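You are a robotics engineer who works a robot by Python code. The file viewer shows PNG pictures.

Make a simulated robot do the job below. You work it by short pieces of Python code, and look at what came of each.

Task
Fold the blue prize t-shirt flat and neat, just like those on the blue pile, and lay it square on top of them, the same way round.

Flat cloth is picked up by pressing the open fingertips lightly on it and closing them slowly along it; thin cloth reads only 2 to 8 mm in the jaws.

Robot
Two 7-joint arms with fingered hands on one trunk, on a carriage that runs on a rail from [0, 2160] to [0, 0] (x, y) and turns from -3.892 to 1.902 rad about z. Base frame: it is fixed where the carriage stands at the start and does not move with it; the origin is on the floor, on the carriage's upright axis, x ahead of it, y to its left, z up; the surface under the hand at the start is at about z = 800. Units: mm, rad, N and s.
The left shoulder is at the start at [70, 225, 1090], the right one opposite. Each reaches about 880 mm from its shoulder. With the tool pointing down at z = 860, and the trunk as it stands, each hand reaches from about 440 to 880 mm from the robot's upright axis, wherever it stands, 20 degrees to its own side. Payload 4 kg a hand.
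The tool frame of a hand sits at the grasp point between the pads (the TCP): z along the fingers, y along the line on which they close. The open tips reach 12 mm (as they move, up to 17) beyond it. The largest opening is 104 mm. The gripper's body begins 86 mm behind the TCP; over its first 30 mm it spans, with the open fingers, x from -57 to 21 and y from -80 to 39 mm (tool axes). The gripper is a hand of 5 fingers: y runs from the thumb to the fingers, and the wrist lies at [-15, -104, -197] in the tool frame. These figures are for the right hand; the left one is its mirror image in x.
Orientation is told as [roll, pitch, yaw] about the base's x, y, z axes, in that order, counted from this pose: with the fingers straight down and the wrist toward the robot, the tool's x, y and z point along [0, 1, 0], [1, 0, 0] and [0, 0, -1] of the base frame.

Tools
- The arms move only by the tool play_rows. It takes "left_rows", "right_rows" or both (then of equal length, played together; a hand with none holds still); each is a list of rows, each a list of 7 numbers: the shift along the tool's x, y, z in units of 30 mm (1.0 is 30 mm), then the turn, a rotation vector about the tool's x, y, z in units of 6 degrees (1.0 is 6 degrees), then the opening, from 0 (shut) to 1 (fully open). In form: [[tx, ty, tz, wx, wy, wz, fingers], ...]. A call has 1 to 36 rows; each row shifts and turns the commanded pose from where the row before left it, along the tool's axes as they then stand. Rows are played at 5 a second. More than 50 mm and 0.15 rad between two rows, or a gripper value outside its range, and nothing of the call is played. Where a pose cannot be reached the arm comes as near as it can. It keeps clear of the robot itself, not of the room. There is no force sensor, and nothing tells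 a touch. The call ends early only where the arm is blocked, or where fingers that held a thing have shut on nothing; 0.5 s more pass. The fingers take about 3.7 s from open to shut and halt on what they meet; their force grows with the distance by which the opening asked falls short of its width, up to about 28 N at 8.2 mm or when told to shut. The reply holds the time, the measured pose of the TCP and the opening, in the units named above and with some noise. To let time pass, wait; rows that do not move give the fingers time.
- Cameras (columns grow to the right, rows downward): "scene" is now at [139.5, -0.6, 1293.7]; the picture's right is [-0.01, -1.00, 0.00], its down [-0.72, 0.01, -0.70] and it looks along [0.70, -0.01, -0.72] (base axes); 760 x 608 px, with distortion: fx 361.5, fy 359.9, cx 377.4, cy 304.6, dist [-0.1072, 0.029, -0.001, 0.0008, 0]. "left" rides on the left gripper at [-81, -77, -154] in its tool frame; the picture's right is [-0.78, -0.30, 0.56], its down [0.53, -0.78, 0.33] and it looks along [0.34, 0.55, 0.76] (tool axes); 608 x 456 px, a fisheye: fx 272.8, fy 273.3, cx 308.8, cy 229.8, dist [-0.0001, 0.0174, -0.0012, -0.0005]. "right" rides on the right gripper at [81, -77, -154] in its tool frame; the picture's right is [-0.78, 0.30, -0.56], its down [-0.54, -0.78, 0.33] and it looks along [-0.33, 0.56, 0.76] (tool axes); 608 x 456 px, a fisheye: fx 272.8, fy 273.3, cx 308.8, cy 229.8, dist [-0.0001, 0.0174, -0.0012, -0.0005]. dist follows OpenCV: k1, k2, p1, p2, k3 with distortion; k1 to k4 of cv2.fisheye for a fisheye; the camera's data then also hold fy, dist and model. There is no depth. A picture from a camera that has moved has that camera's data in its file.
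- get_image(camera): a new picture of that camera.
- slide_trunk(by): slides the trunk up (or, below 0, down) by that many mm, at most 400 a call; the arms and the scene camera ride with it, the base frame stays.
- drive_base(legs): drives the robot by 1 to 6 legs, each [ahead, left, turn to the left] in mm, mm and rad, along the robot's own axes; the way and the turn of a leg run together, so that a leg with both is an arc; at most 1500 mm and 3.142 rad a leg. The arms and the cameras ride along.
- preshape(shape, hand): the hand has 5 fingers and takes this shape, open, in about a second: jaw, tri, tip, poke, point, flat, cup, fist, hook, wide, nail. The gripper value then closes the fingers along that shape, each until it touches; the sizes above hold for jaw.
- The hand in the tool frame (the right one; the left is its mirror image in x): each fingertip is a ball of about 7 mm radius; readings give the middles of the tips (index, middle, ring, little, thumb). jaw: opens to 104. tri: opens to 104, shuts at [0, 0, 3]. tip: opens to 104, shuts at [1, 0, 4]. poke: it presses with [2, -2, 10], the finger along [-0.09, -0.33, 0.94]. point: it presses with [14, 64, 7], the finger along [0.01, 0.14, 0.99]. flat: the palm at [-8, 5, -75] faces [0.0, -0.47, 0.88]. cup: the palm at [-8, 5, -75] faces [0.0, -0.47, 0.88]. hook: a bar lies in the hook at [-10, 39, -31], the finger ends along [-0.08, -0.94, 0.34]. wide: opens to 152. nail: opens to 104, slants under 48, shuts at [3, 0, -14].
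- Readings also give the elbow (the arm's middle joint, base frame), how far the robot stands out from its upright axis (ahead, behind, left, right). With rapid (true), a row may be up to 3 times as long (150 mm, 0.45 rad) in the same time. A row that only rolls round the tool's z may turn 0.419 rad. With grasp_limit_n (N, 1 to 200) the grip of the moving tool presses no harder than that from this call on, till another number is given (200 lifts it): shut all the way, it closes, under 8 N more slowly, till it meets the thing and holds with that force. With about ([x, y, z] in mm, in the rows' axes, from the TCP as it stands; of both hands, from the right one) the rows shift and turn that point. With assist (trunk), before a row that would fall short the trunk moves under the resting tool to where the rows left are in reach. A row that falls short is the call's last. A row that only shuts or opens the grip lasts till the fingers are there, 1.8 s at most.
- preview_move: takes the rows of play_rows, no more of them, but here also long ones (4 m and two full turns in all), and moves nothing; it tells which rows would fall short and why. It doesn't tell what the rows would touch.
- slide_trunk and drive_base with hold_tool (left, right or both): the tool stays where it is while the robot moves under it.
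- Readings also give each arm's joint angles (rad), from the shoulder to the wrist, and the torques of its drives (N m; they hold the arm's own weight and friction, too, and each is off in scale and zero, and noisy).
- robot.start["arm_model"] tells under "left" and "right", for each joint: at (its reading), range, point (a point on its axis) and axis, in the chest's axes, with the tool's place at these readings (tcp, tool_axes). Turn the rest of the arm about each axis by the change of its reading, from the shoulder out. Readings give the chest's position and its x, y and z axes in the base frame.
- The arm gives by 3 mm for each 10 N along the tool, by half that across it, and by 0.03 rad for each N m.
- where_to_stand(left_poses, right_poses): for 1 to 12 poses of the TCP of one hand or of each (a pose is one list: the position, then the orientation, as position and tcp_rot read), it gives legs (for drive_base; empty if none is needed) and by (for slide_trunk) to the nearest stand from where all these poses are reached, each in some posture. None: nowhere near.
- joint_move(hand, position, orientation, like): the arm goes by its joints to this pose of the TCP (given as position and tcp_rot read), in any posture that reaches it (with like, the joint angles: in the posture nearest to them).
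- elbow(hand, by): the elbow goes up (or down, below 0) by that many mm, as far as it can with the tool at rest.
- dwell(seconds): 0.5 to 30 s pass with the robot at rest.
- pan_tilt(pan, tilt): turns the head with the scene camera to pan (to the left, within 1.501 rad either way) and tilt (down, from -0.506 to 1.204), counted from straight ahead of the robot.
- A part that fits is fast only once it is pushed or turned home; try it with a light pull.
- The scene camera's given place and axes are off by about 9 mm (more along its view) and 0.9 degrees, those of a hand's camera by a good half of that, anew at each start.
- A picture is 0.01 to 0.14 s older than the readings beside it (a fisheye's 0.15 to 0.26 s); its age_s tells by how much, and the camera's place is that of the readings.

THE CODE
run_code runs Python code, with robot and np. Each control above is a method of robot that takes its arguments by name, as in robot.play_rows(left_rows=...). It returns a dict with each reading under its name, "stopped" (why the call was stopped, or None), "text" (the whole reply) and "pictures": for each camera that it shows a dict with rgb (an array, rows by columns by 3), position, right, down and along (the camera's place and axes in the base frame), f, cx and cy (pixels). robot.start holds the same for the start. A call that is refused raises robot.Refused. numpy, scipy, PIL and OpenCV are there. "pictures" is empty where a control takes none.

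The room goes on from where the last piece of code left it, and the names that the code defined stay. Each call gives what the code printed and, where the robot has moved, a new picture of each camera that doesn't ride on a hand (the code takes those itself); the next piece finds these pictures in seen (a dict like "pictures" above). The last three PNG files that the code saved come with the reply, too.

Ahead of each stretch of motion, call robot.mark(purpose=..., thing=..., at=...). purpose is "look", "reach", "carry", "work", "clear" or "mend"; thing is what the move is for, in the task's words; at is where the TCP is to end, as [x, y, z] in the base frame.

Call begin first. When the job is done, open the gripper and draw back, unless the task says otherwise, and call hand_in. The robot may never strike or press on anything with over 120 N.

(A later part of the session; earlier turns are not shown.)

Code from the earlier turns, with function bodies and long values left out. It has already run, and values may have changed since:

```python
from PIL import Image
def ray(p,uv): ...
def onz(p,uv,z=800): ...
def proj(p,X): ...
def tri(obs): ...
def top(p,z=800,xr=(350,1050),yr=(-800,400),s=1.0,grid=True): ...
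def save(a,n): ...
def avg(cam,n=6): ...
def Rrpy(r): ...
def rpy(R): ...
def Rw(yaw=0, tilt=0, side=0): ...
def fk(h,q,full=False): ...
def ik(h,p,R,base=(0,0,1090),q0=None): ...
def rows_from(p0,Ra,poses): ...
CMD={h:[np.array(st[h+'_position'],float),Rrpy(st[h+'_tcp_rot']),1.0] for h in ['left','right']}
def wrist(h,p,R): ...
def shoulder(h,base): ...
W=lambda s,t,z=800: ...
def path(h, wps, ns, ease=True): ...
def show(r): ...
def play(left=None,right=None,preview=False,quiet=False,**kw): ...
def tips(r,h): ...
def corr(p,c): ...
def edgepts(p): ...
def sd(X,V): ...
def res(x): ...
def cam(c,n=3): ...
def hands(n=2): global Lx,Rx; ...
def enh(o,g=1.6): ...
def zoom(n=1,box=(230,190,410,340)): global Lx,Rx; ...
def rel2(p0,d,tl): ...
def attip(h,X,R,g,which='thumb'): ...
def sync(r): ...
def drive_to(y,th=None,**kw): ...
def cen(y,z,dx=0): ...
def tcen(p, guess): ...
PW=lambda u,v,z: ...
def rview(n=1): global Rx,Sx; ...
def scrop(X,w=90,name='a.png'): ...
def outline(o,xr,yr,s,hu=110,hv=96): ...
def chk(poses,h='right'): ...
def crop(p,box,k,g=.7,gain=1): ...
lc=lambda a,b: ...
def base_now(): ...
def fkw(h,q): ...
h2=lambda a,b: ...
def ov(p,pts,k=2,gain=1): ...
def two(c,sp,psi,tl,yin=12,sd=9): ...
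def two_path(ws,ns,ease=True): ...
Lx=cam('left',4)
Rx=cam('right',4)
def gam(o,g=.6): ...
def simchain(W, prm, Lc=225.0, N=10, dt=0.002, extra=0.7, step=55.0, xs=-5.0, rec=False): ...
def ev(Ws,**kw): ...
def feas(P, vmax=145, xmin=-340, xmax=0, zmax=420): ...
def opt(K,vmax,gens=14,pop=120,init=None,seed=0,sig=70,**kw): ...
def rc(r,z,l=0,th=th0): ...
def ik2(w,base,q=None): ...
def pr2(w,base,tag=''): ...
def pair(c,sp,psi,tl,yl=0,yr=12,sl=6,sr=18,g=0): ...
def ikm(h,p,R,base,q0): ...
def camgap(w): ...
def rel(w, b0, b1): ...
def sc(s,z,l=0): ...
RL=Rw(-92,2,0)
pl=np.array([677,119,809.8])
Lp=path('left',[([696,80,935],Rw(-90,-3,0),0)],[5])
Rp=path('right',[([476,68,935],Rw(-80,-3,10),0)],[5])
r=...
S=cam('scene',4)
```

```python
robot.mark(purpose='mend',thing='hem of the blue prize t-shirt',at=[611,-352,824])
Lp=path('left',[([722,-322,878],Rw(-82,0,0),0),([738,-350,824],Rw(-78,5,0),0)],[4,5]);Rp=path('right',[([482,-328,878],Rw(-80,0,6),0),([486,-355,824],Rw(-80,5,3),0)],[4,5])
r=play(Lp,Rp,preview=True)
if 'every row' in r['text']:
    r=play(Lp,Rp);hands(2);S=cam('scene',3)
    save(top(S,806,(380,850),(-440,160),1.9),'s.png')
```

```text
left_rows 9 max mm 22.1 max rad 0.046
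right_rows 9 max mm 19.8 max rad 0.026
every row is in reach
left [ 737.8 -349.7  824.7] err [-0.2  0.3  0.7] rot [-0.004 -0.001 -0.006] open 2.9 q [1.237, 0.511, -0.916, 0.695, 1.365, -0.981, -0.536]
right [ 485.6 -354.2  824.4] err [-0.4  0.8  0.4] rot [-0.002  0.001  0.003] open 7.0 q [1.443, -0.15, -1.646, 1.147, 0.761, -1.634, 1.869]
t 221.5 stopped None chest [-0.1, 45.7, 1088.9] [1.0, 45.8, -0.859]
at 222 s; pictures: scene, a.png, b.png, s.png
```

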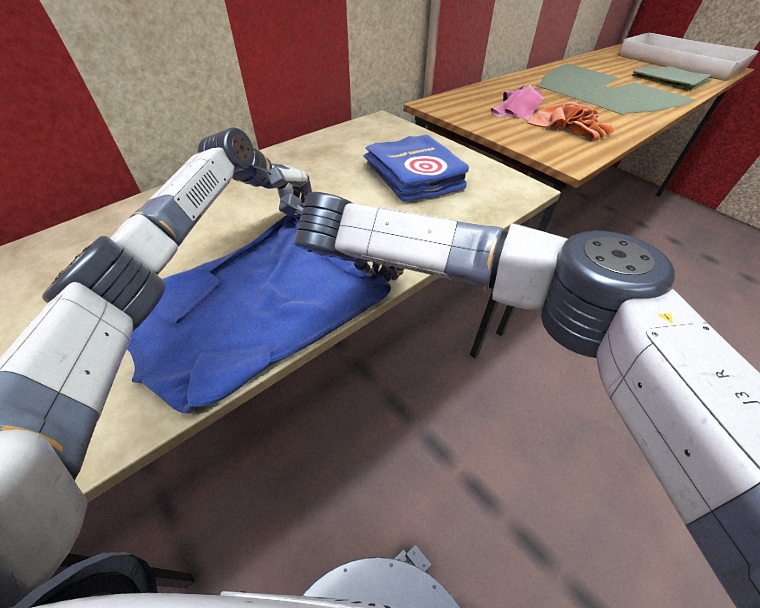

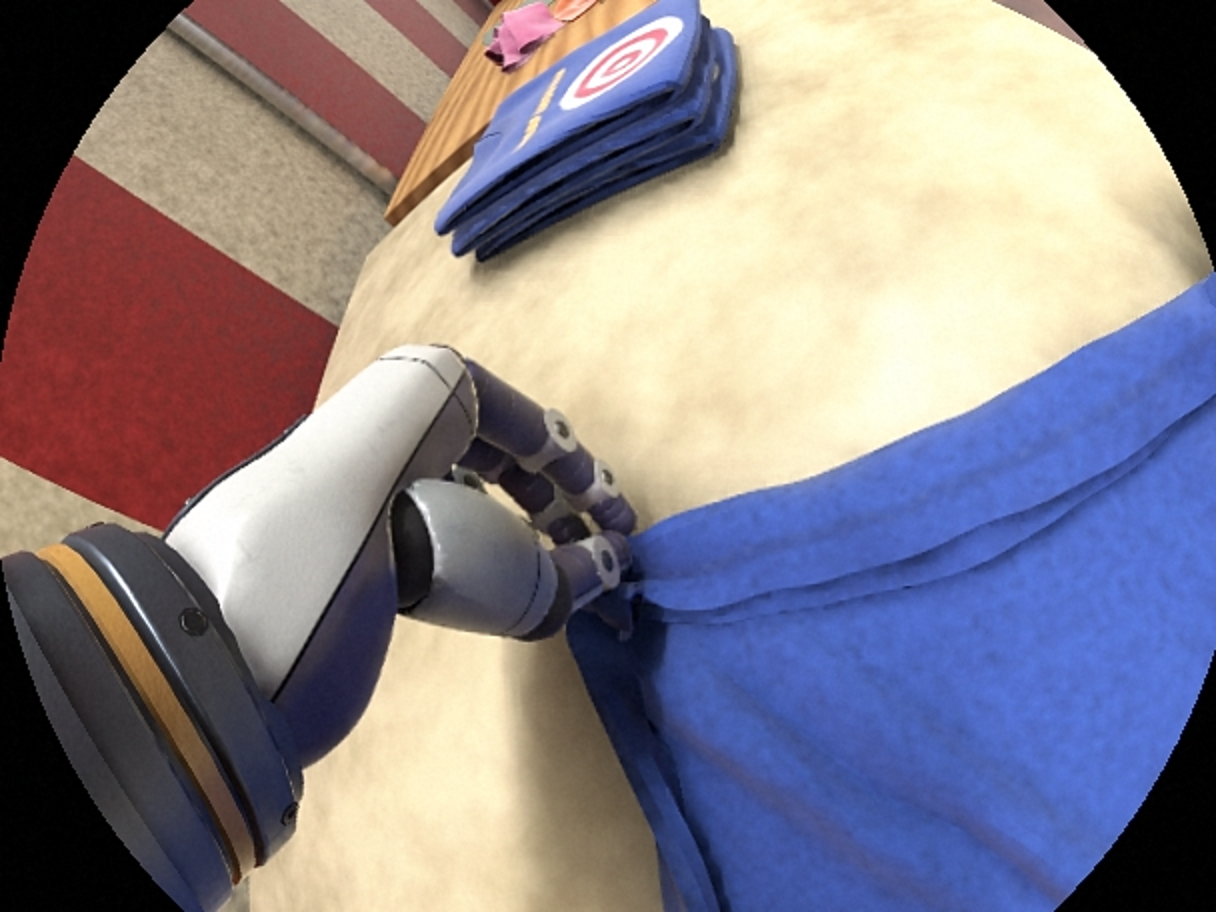

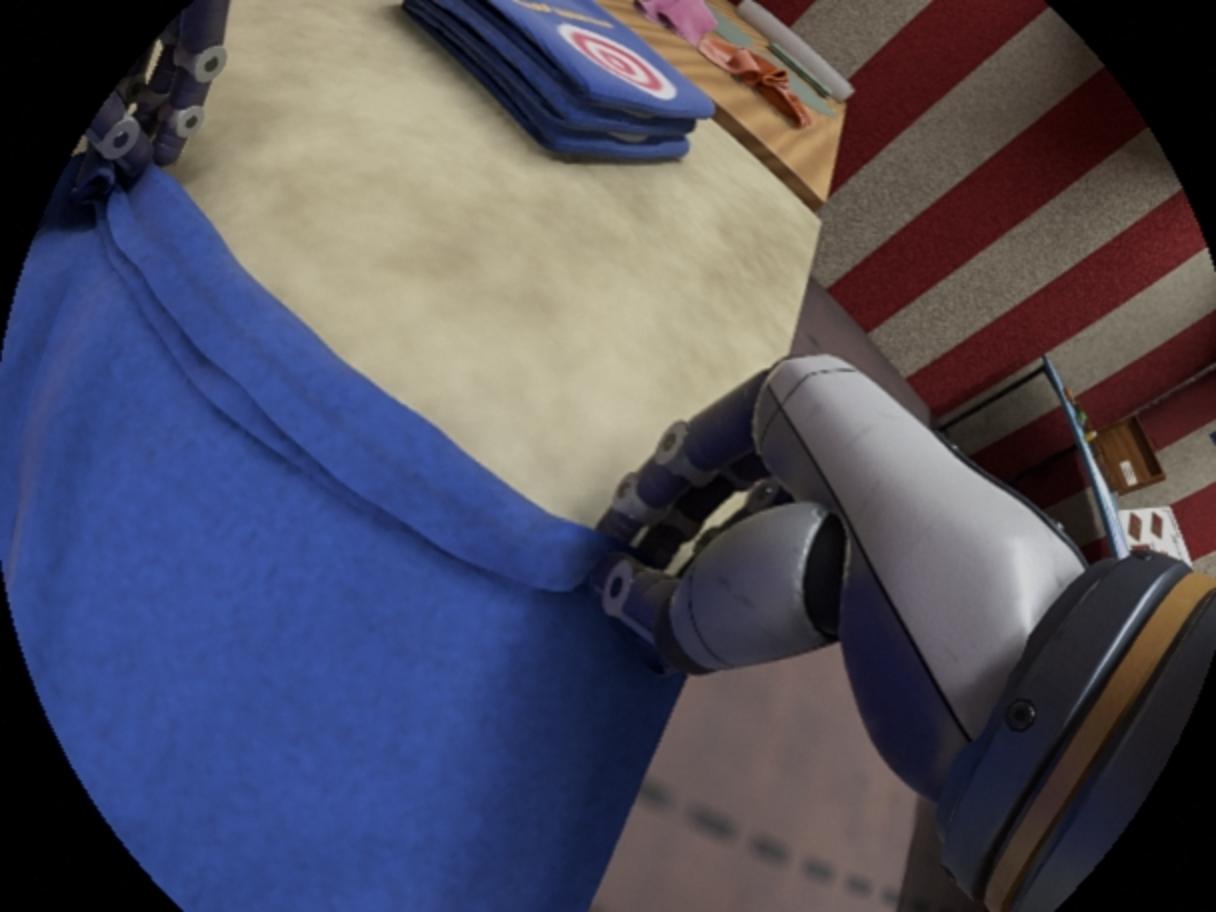

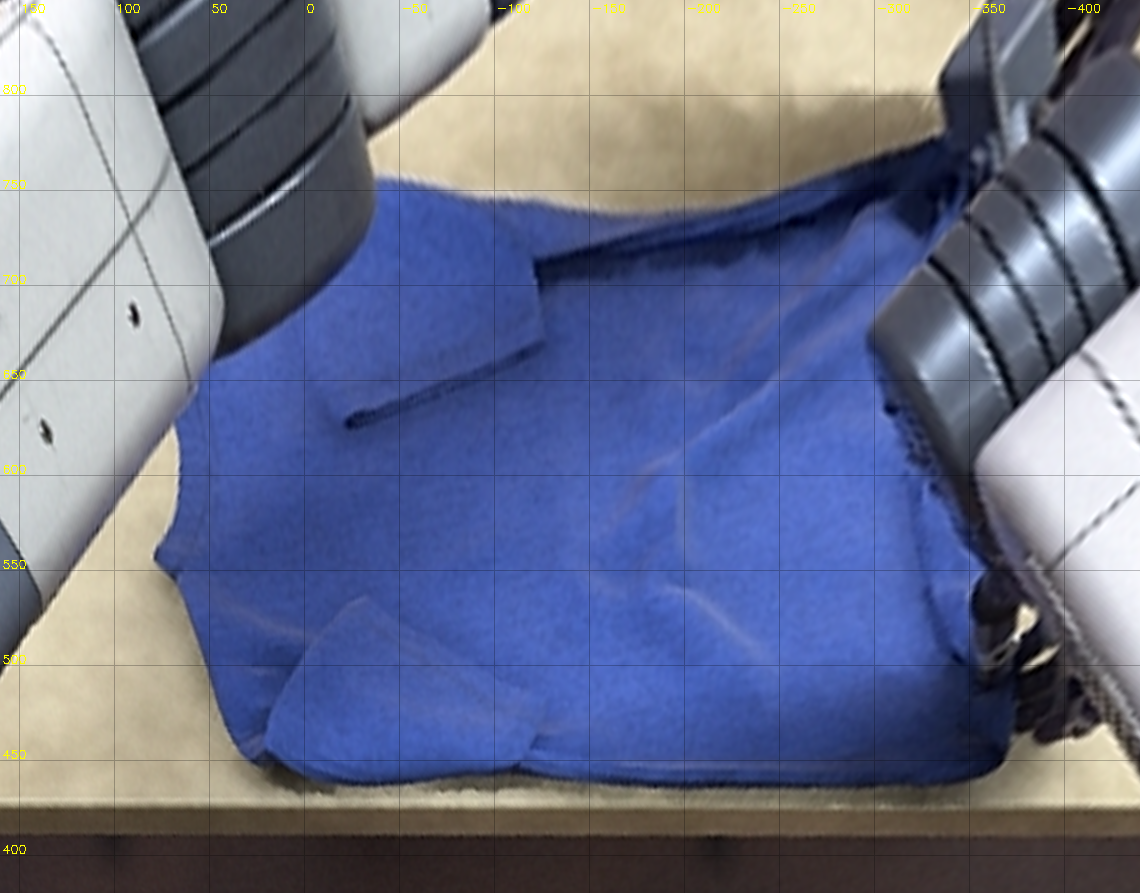

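```python
robot.mark(purpose='mend',thing='hem of the blue prize t-shirt',at=[612,-425,825])
def brush_wp(h,x0,x1,yaw,sd,ya,yb,zb=813.):
    p,R,_=CMD[h];t0=p+R@[0,-9,3]
    Rb=Rw(yaw,22,sd)
    return [attip(h,t0+[0,0,1],Rw(yaw,12,sd),.22),attip(h,[x0,ya,zb+9],Rb,.28),attip(h,[x0,ya-8,zb],Rb,.28),attip(h,[x1,yb+8,zb-1],Rb,.28),attip(h,[x1,yb,zb+18],Rb,.28),attip(h,[x1,yb+25,zb+75],Rw(yaw,15,sd),.3)]
Lp=path('left',brush_wp('left',728,732,-75,0,-318,-405),[4,3,2,8,2,4]);Rp=path('right',brush_wp('right',490,490,-80,3,-322,-415),[4,3,2,8,2,4])
r=play(Lp,Rp,preview=True)
if 'every row' in r['text']:
    r=play(Lp,Rp);hands(2)
    save(np.hstack([top(Lx,806,(400,820),(-470,-230),2.2),top(Rx,806,(400,820),(-470,-230),2.2)]),'s.png')
```

```text
left_rows 23 max mm 16.1 max rad 0.062
right_rows 23 max mm 16.1 max rad 0.062
every row is in reach
left [ 737.6 -400.6  897.1] err [0.  0.2 0.2] rot [-0.002 -0.002  0.003] open 30.7 q [1.309, 0.483, -0.92, 0.726, 1.353, -0.869, -0.426]
right [ 494.  -410.4  897.9] err [0.4 0.8 1. ] rot [-0.005  0.     0.003] open 30.2 q [1.457, -0.12, -1.499, 1.131, 0.52, -1.712, 1.705]
t 226.6 stopped None chest [-0.0, 45.8, 1089.8] [1.0, 45.8, -0.859]
at 227 s; pictures: scene, a.png, b.png, s.png
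```

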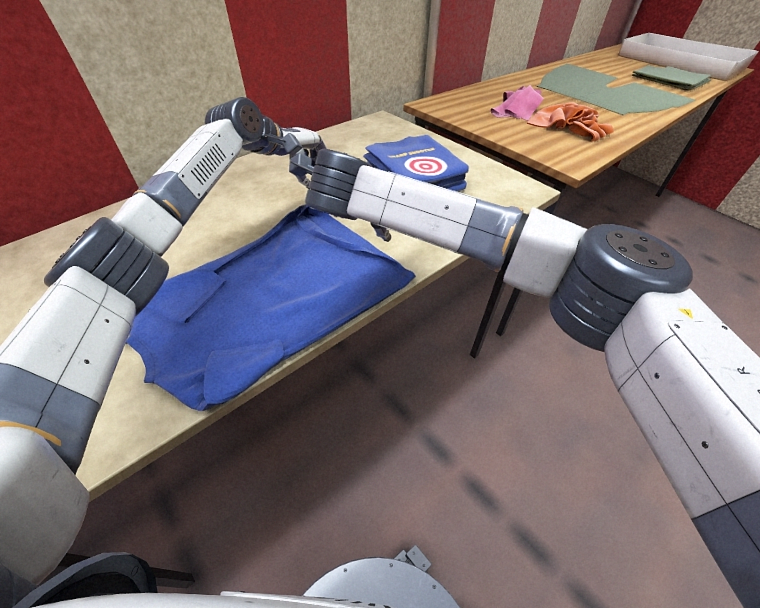

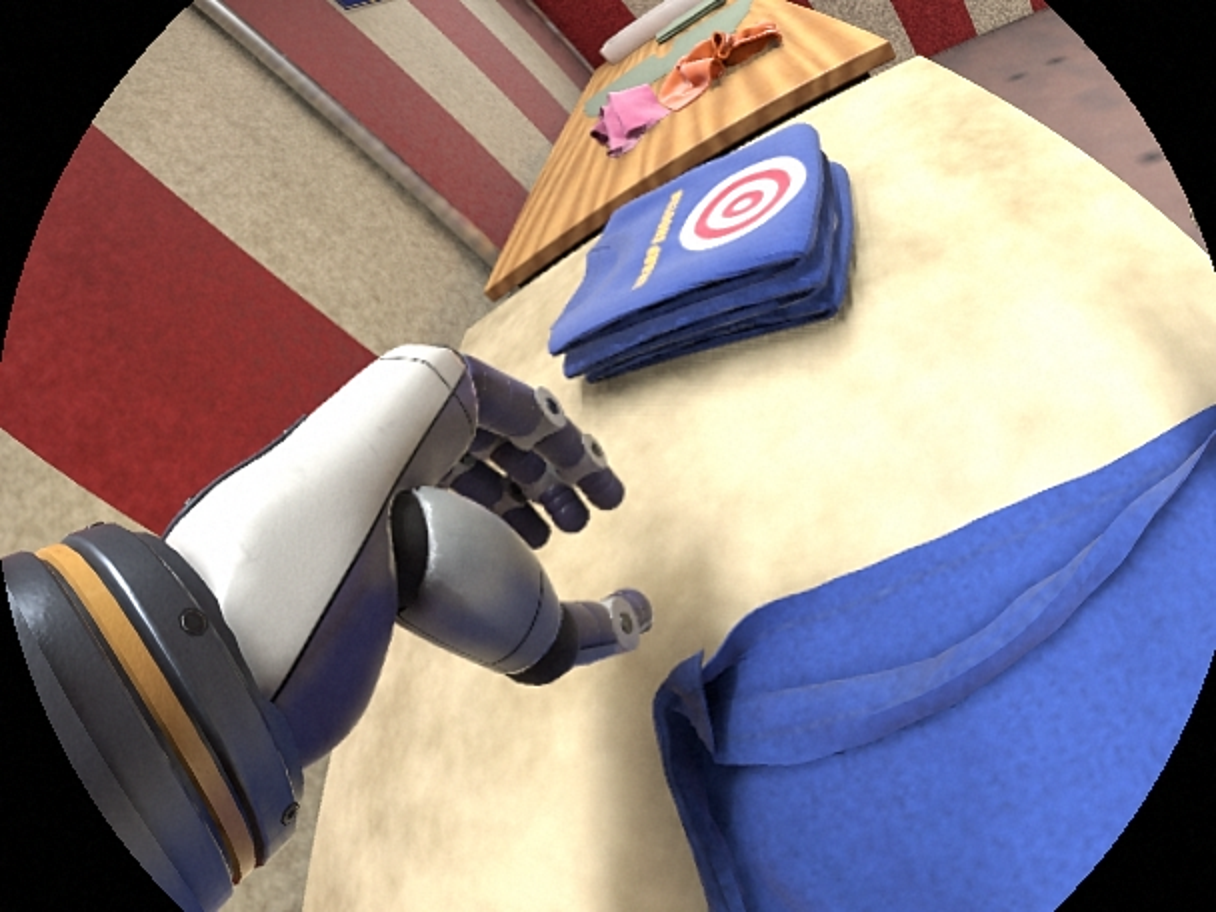

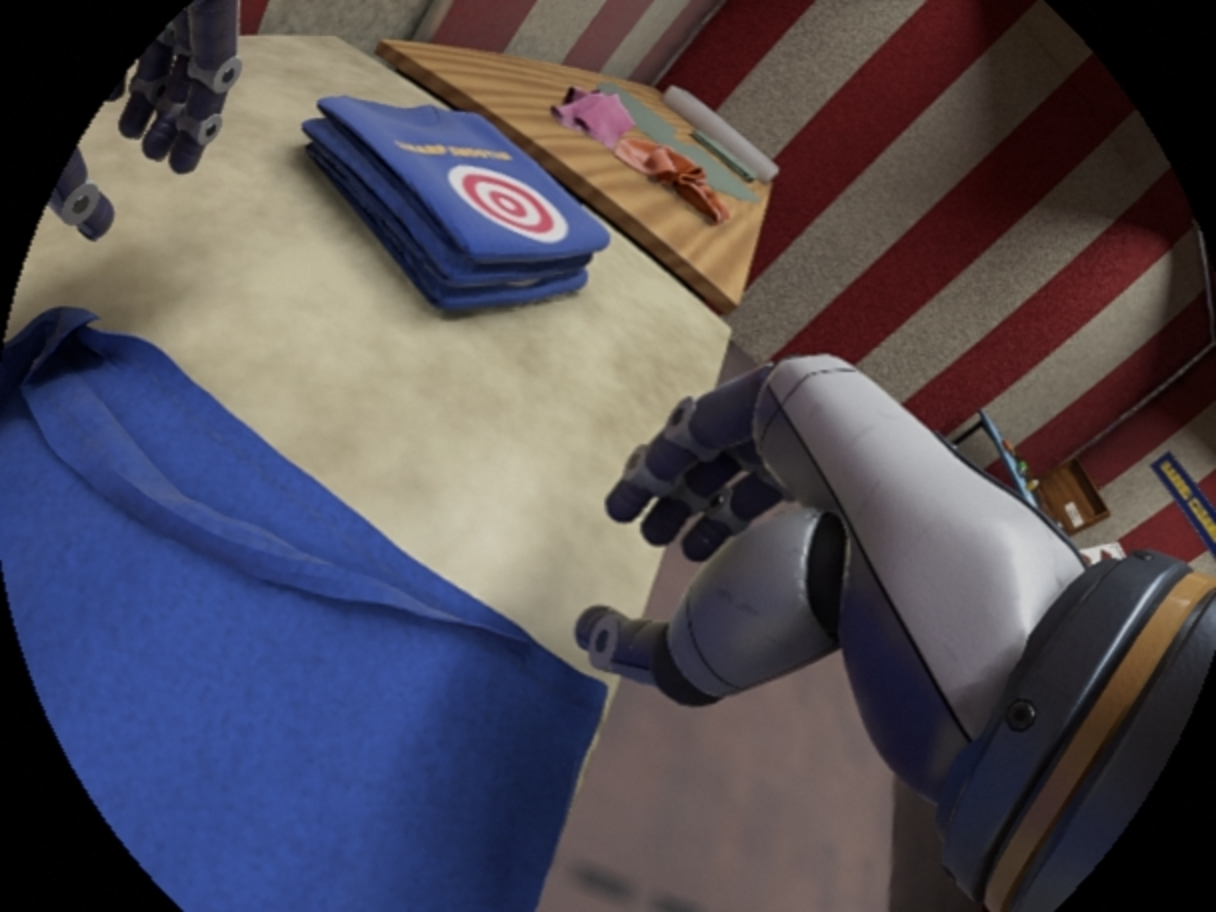

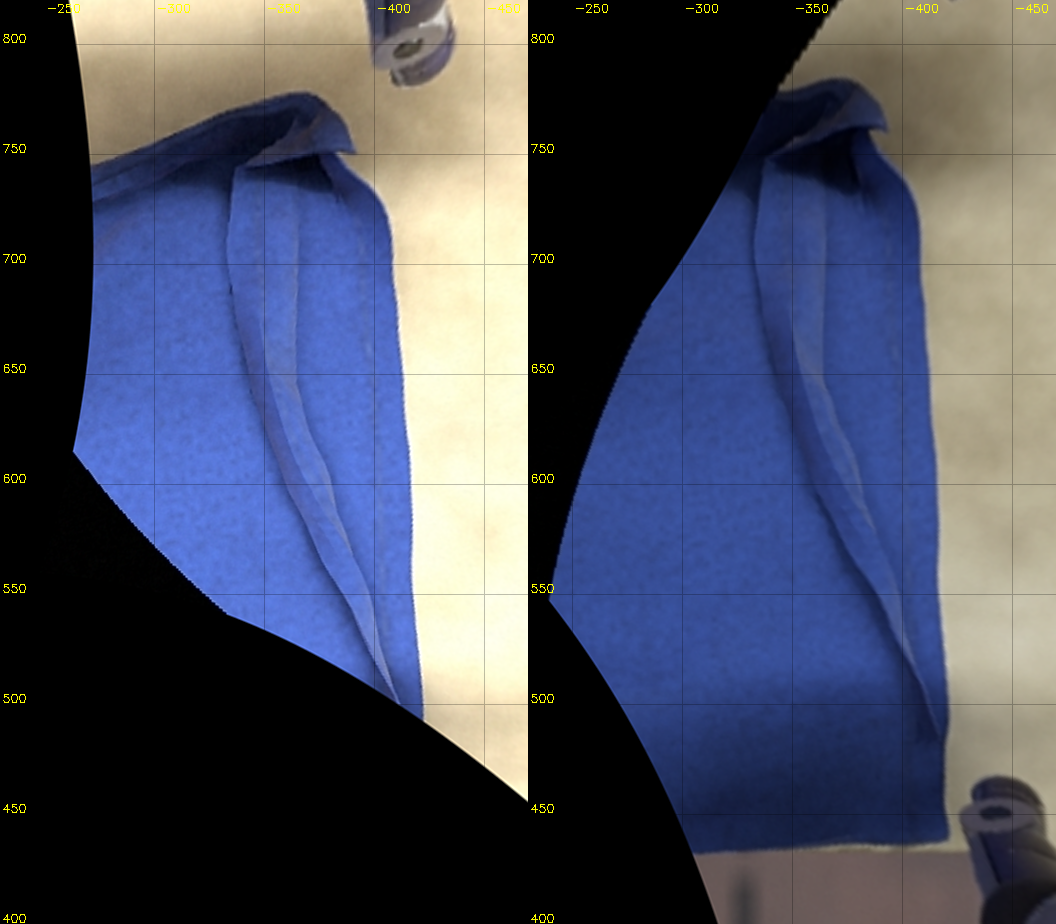

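```python
robot.mark(purpose='mend',thing='hem of the blue prize t-shirt',at=[690,-425,825])
Rb=Rw(-78,22,0);h='left'
wl=[attip(h,[700,-322,850],Rb,.28),attip(h,[690,-305,822],Rb,.28),attip(h,[690,-316,811.8],Rb,.28),attip(h,[694,-400,811.5],Rb,.28),attip(h,[695,-412,830],Rb,.28),attip(h,[700,-380,890],Rw(-78,15,0),.3)]
Lp=path('left',wl,[4,2,2,8,2,4])
r=play(Lp,None,preview=True)
if 'every row' in r['text']:
    r=play(Lp,None);hands(2)
    save(np.hstack([top(Lx,806,(400,820),(-470,-230),2.2),top(Rx,806,(400,820),(-470,-230),2.2)]),'s.png')
```

```text
left_rows 22 max mm 21.1 max rad 0.036
every row is in reach
left [ 704.7 -400.7  899.7] err [0.2 0.4 0.8] rot [-0.004  0.004  0.   ] open 31.0 q [1.269, 0.536, -0.93, 0.902, 1.339, -0.892, -0.344]
right [ 493.8 -410.7  897.4] err [0.2 0.5 0.5] rot [-0.005  0.     0.003] open 30.2 q [1.457, -0.12, -1.497, 1.133, 0.522, -1.714, 1.705]
t 231.5 stopped None chest [0.0, 45.7, 1088.5] [1.0, 45.8, -0.859]
at 232 s; pictures: scene, a.png, b.png, s.png
```

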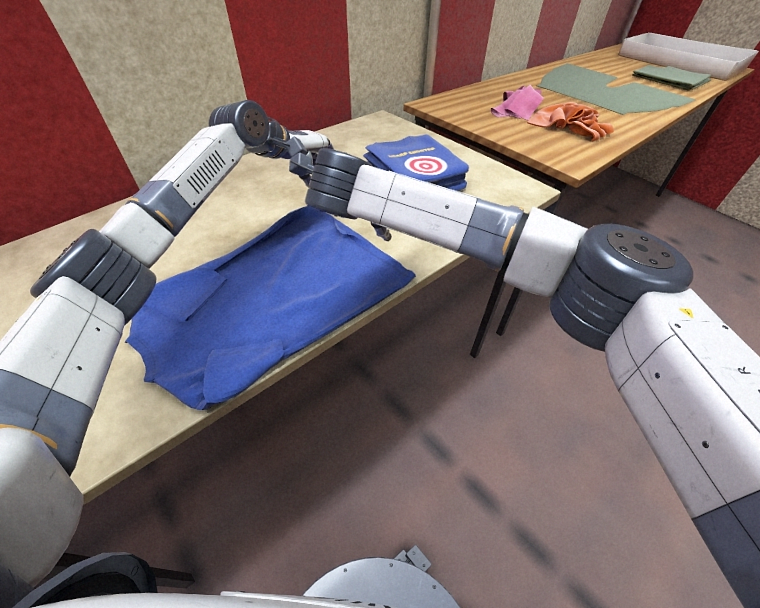

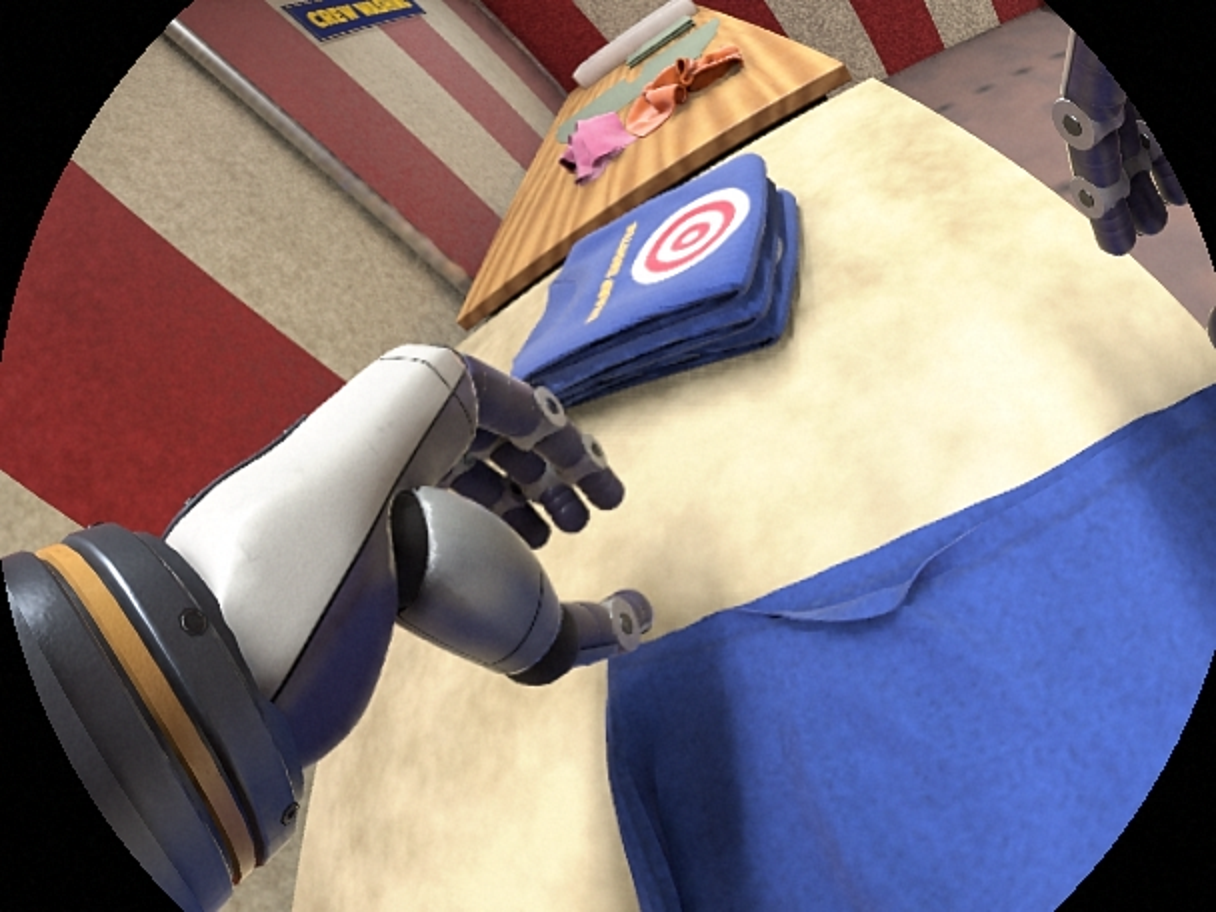

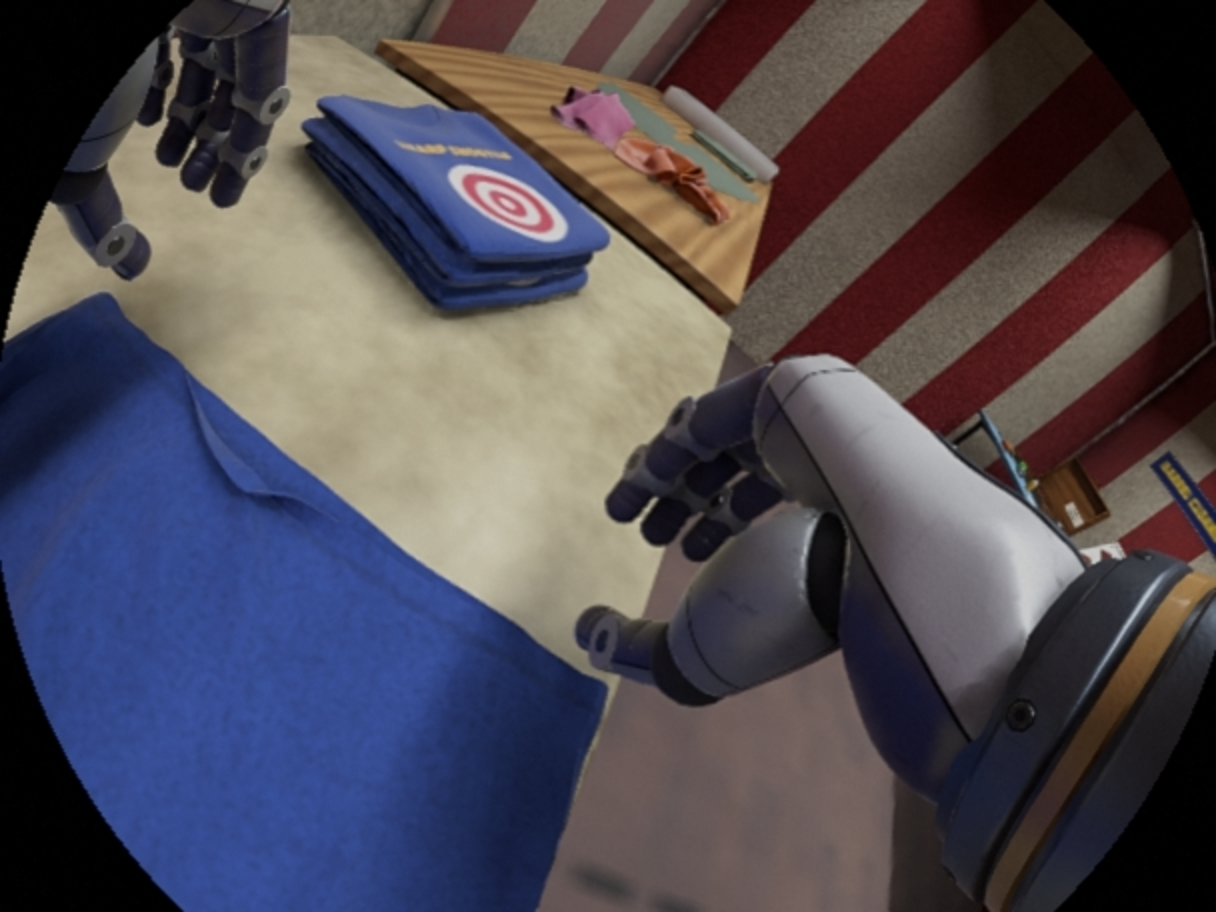

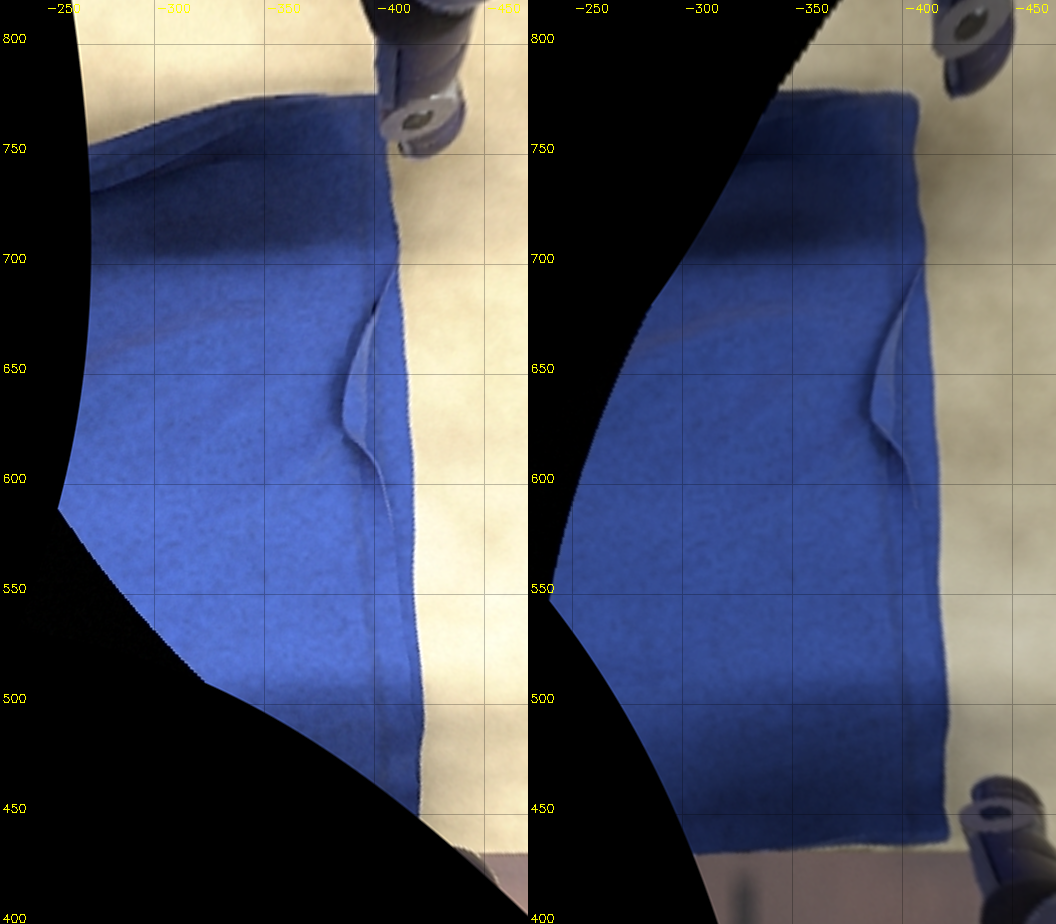

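```python
robot.mark(purpose='reach',thing='sleeve and hem corner of the blue prize t-shirt',at=[672,-62,885])
Lp=path('left',[([690,-220,905],Rw(-40,6,0),.4),([672,-55,890],Rw(0,0,0),.42)],[6,7]);Rp=path('right',[([530,-400,895],Rw(-45,6,0),.4),([565,-392,890],Rw(-15,3,0),.42)],[6,7])
r=play(Lp,Rp,preview=True)
if 'every row' in r['text']:
    r=play(Lp,Rp)
    r=drive_to(0,-0.1,hold_tool='both')
    robot.pan_tilt(pan=-0.25,tilt=0.85)
    S=cam('scene',4);hands(2)
    save(top(S,806,(400,830),(-460,130),2.0),'s.png')
```

```text
left_rows 13 max mm 35.6 max rad 0.128
right_rows 13 max mm 7.4 max rad 0.117
every row is in reach
left [671.6 -54.7 889.7] err [-0.4  0.3 -0.3] rot [-0.002  0.002  0.004] open 41.5 q [1.018, 1.292, -0.935, 1.986, 0.833, -1.648, 1.429]
right [ 565.2 -390.7  891.1] err [0.2 1.3 1.1] rot [-0.003 -0.003  0.004] open 42.3 q [1.51, -0.077, -1.466, 0.866, 1.19, -0.958, 0.412]
t 234.6 stopped None chest [-0.1, 45.6, 1088.9] [1.0, 45.8, -0.859]
left [671.9 -55.  890.1] err [0. 0. 0.] rot [0. 0. 0.] open 41.5 q [1.323, 0.201, -1.189, 1.339, 0.67, -1.534, 1.082]
right [ 564.8 -391.4  891.2] err [0. 0. 0.] rot [0. 0. 0.] open 42.3 q [1.487, 1.14, -1.485, 1.847, 0.977, -1.154, 0.981]
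t 241.2 stopped None chest [0.0, 4.0, 1088.8] [0.7, -0.1, -0.1]
at 242 s; pictures: scene, a.png, b.png, s.png
```

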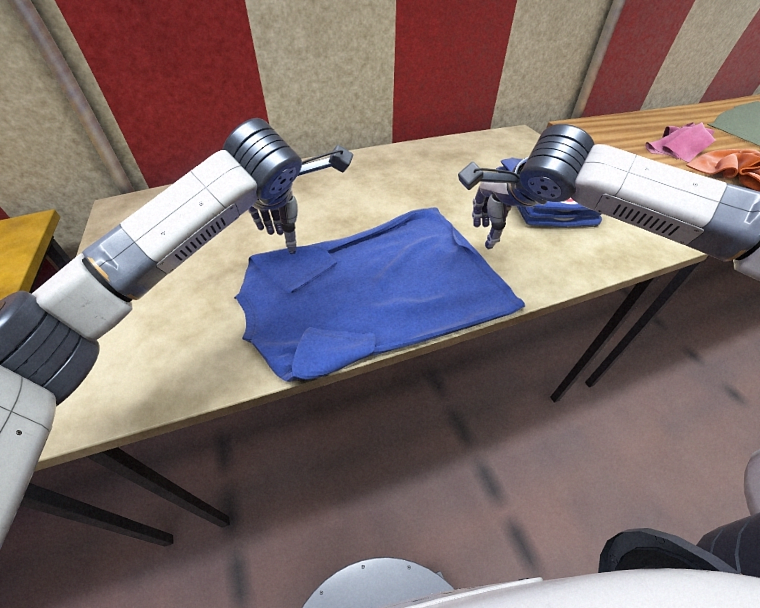

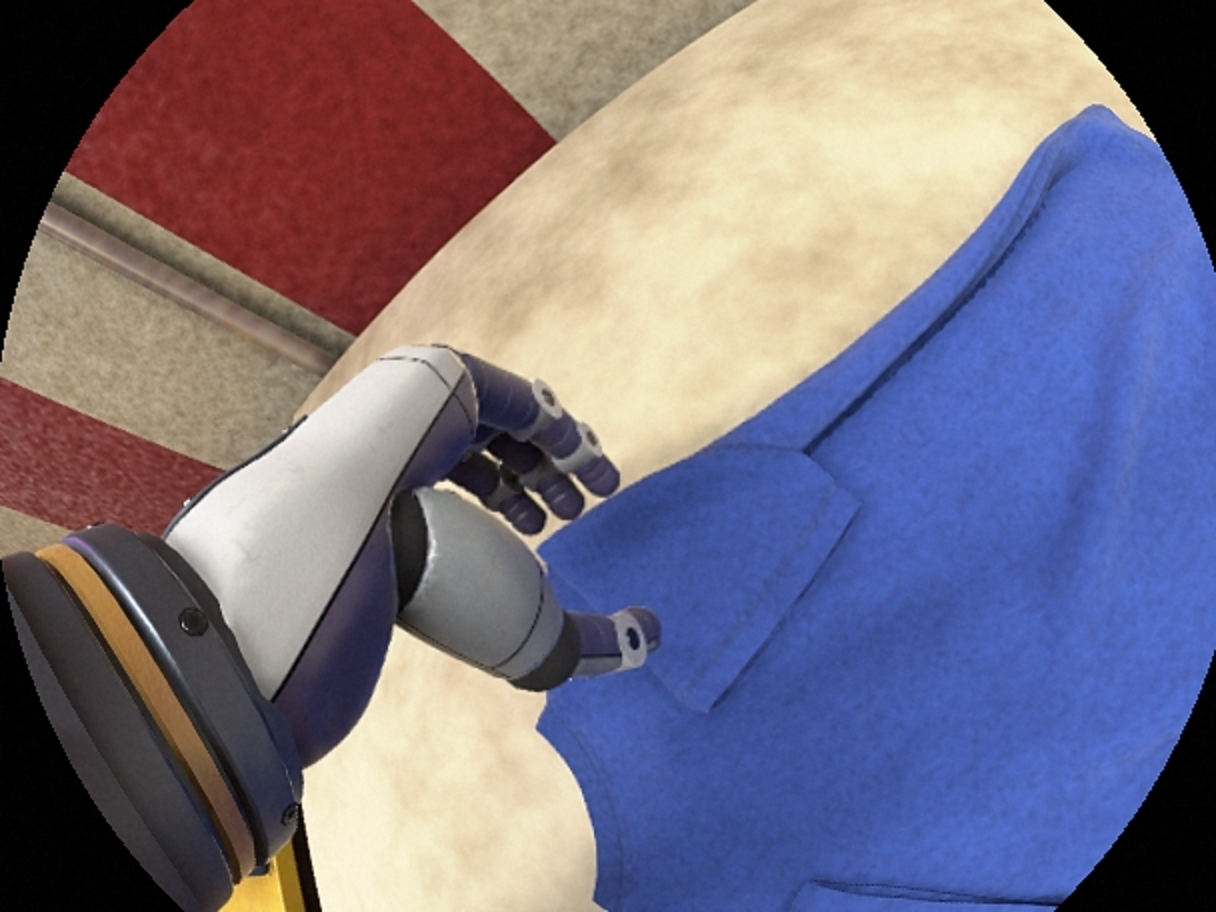

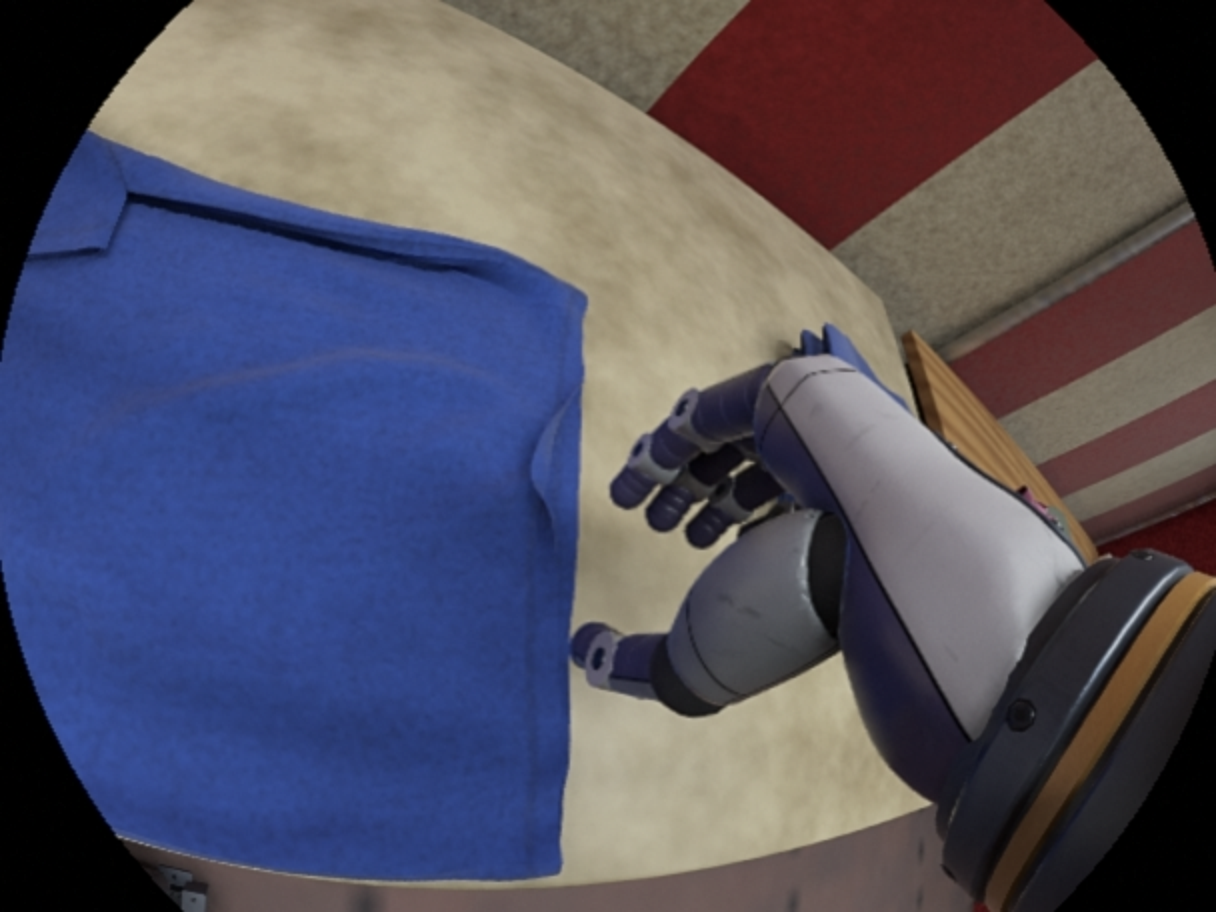

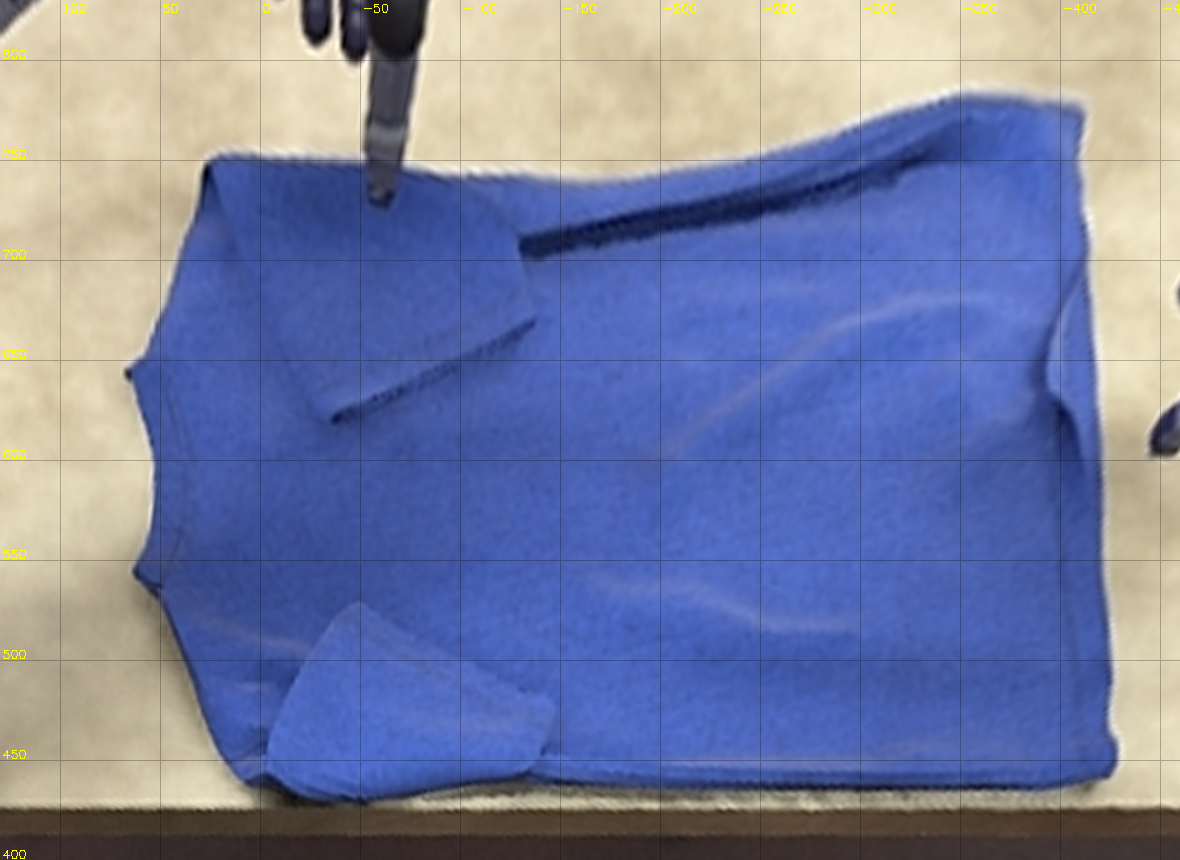

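```python
robot.mark(purpose='reach',thing='sleeve and hem corner of the blue prize t-shirt',at=[739,-380,810])
RL=Rw(12,1,0);RR=Rw(-3,1,0)
pl=np.array([669,-61,814.]);pr=np.array([739,-380,809.8])
Lp=path('left',[(pl+[0,2,45],RL,.42),(pl+[0,0,16],RL,.42),(pl,RL,.42)],[5,3,3]);Rp=path('right',[(pr+[-35,-2,62],RR,.43),(pr+[0,0,20],RR,.43),(pr,RR,.43)],[5,3,3])
gs=np.linspace(.42,0,11)[1:].tolist()+[0,0]
Lp+=[(pl,RL,g) for g in gs];Rp+=[(pr,RR,g) for g in gs]
Lp+=[(pl+[-5*i,0,10*i],RL,0) for i in (.7,1.8,2.8,3.4)];Rp+=[(pr+[-3*i,0,10*i],RR,0) for i in (.7,1.8,2.8,3.4)]
r=play(Lp,Rp,preview=True)
if 'every row' in r['text']:
    r=play(Lp,Rp,grasp_limit_n=16);hands(2)
```

```text
left_rows 27 max mm 12.3 max rad 0.049
right_rows 27 max mm 35.4 max rad 0.048
every row is in reach
left [651.7 -61.2 848. ] err [-0.3 -0.2  0. ] rot [-0.002  0.     0.002] open 5.8 q [1.253, 0.154, -1.241, 1.365, 0.543, -1.639, 1.344]
right [ 728.8 -380.9  844.1] err [ 0.  -0.9  0.3] rot [ 0.     0.001 -0.006] open 6.4 q [1.426, 0.656, -1.438, 1.0, 1.223, -0.916, 0.375]
t 248.7 stopped None chest [0.0, 4.1, 1088.6] [0.6, -0.1, -0.1]
at 249 s; pictures: scene, a.png, b.png
```

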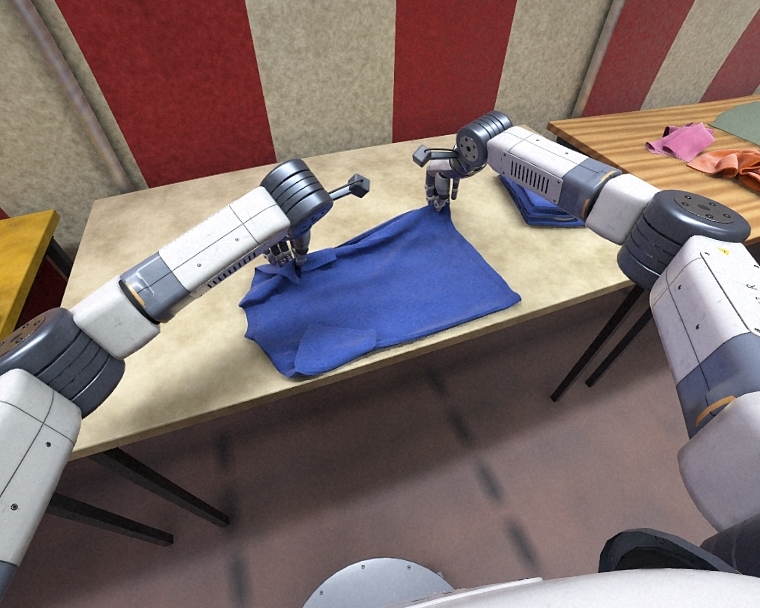

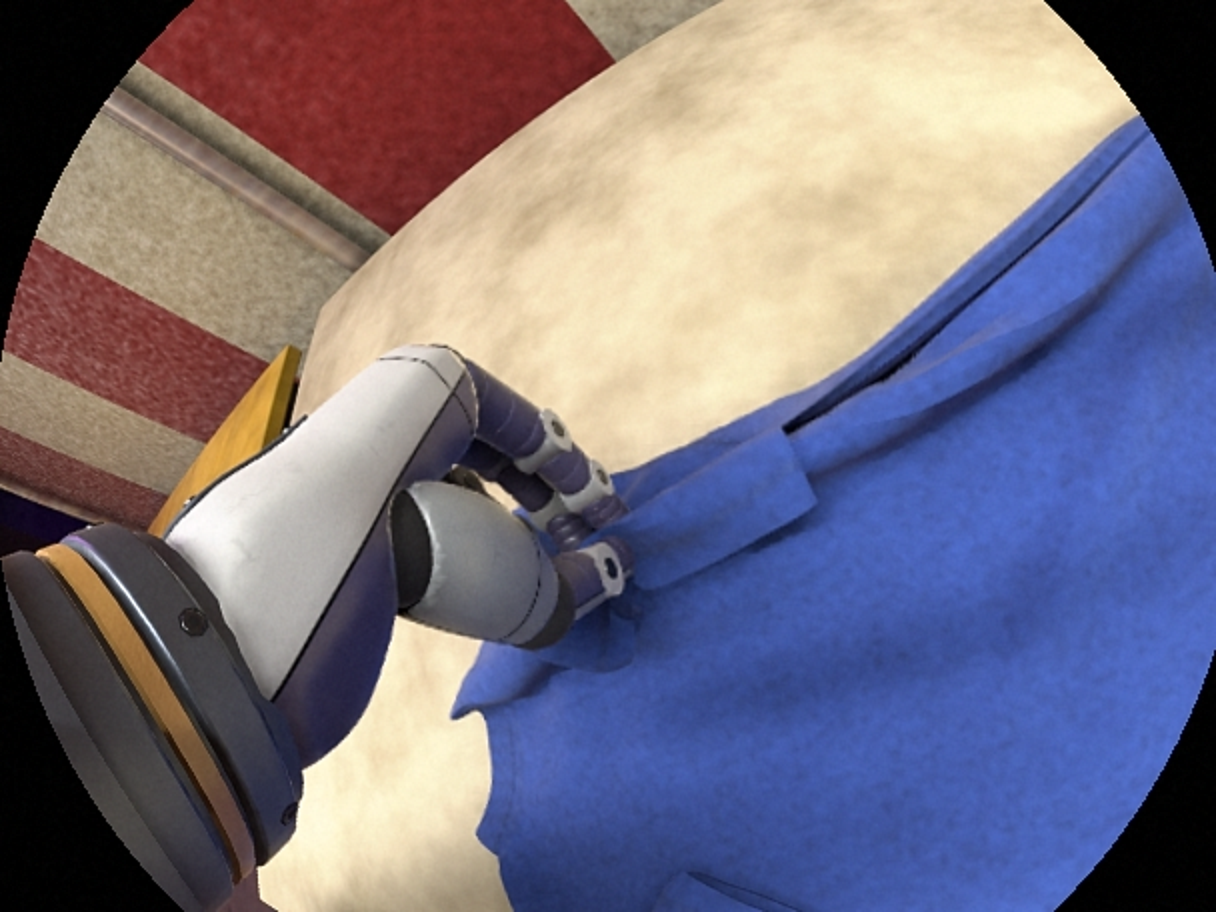

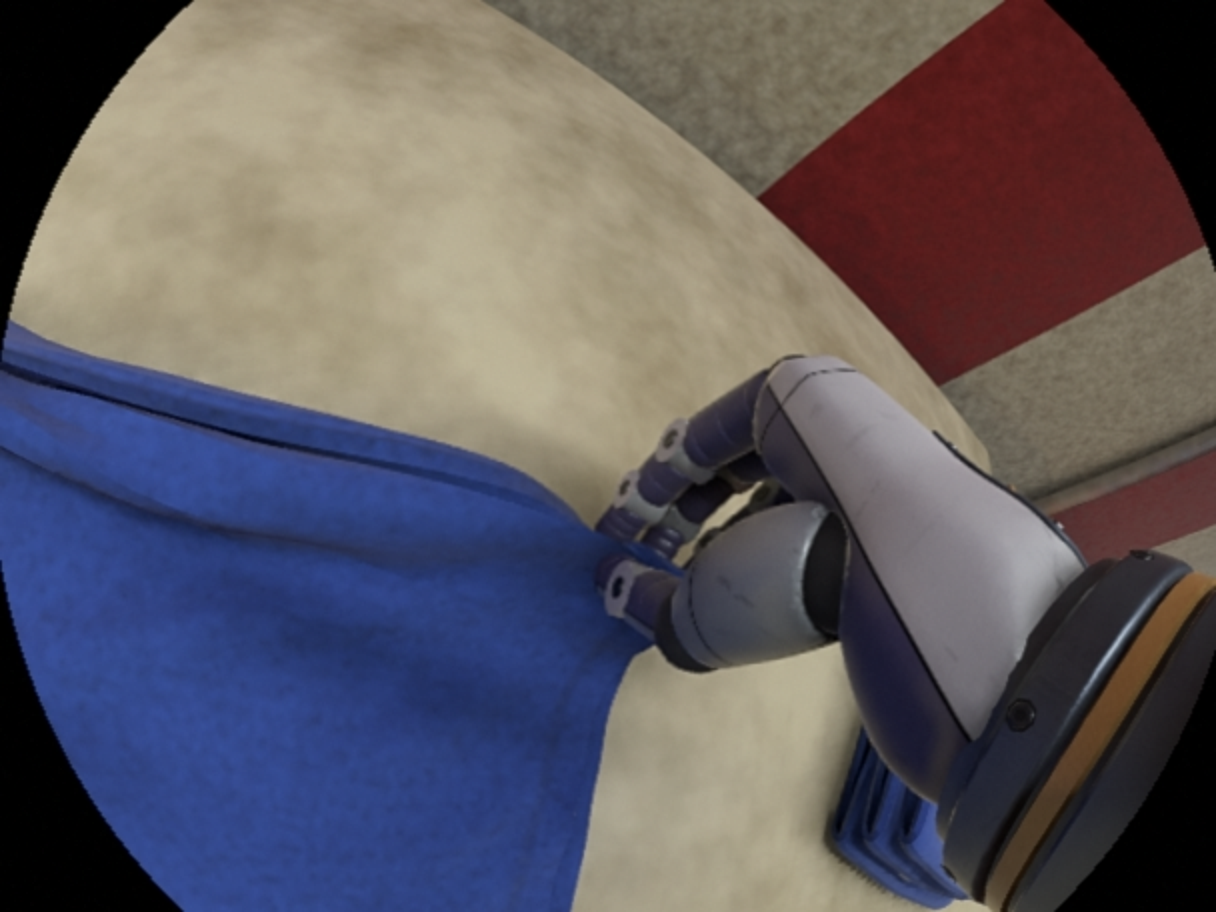

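```python
S=cam('scene',5)
save(top(S,808,(400,830),(-460,130),2.0),'s.png')
a=S['rgb'][225:325,225:375].astype(float)/255
Image.fromarray((np.clip(a*1.5,0,1)**.85*255).astype(np.uint8)).resize((1200,800),Image.LANCZOS).save('b.png')
Lx=cam('left',4);a=Lx['rgb'][180:390,210:490].astype(float)/255
Image.fromarray((np.clip(a*1.2,0,1)**.85*255).astype(np.uint8)).resize((1260,945),Image.LANCZOS).save('a.png')
```

```text
at 249 s; pictures: s.png, b.png, a.png
```

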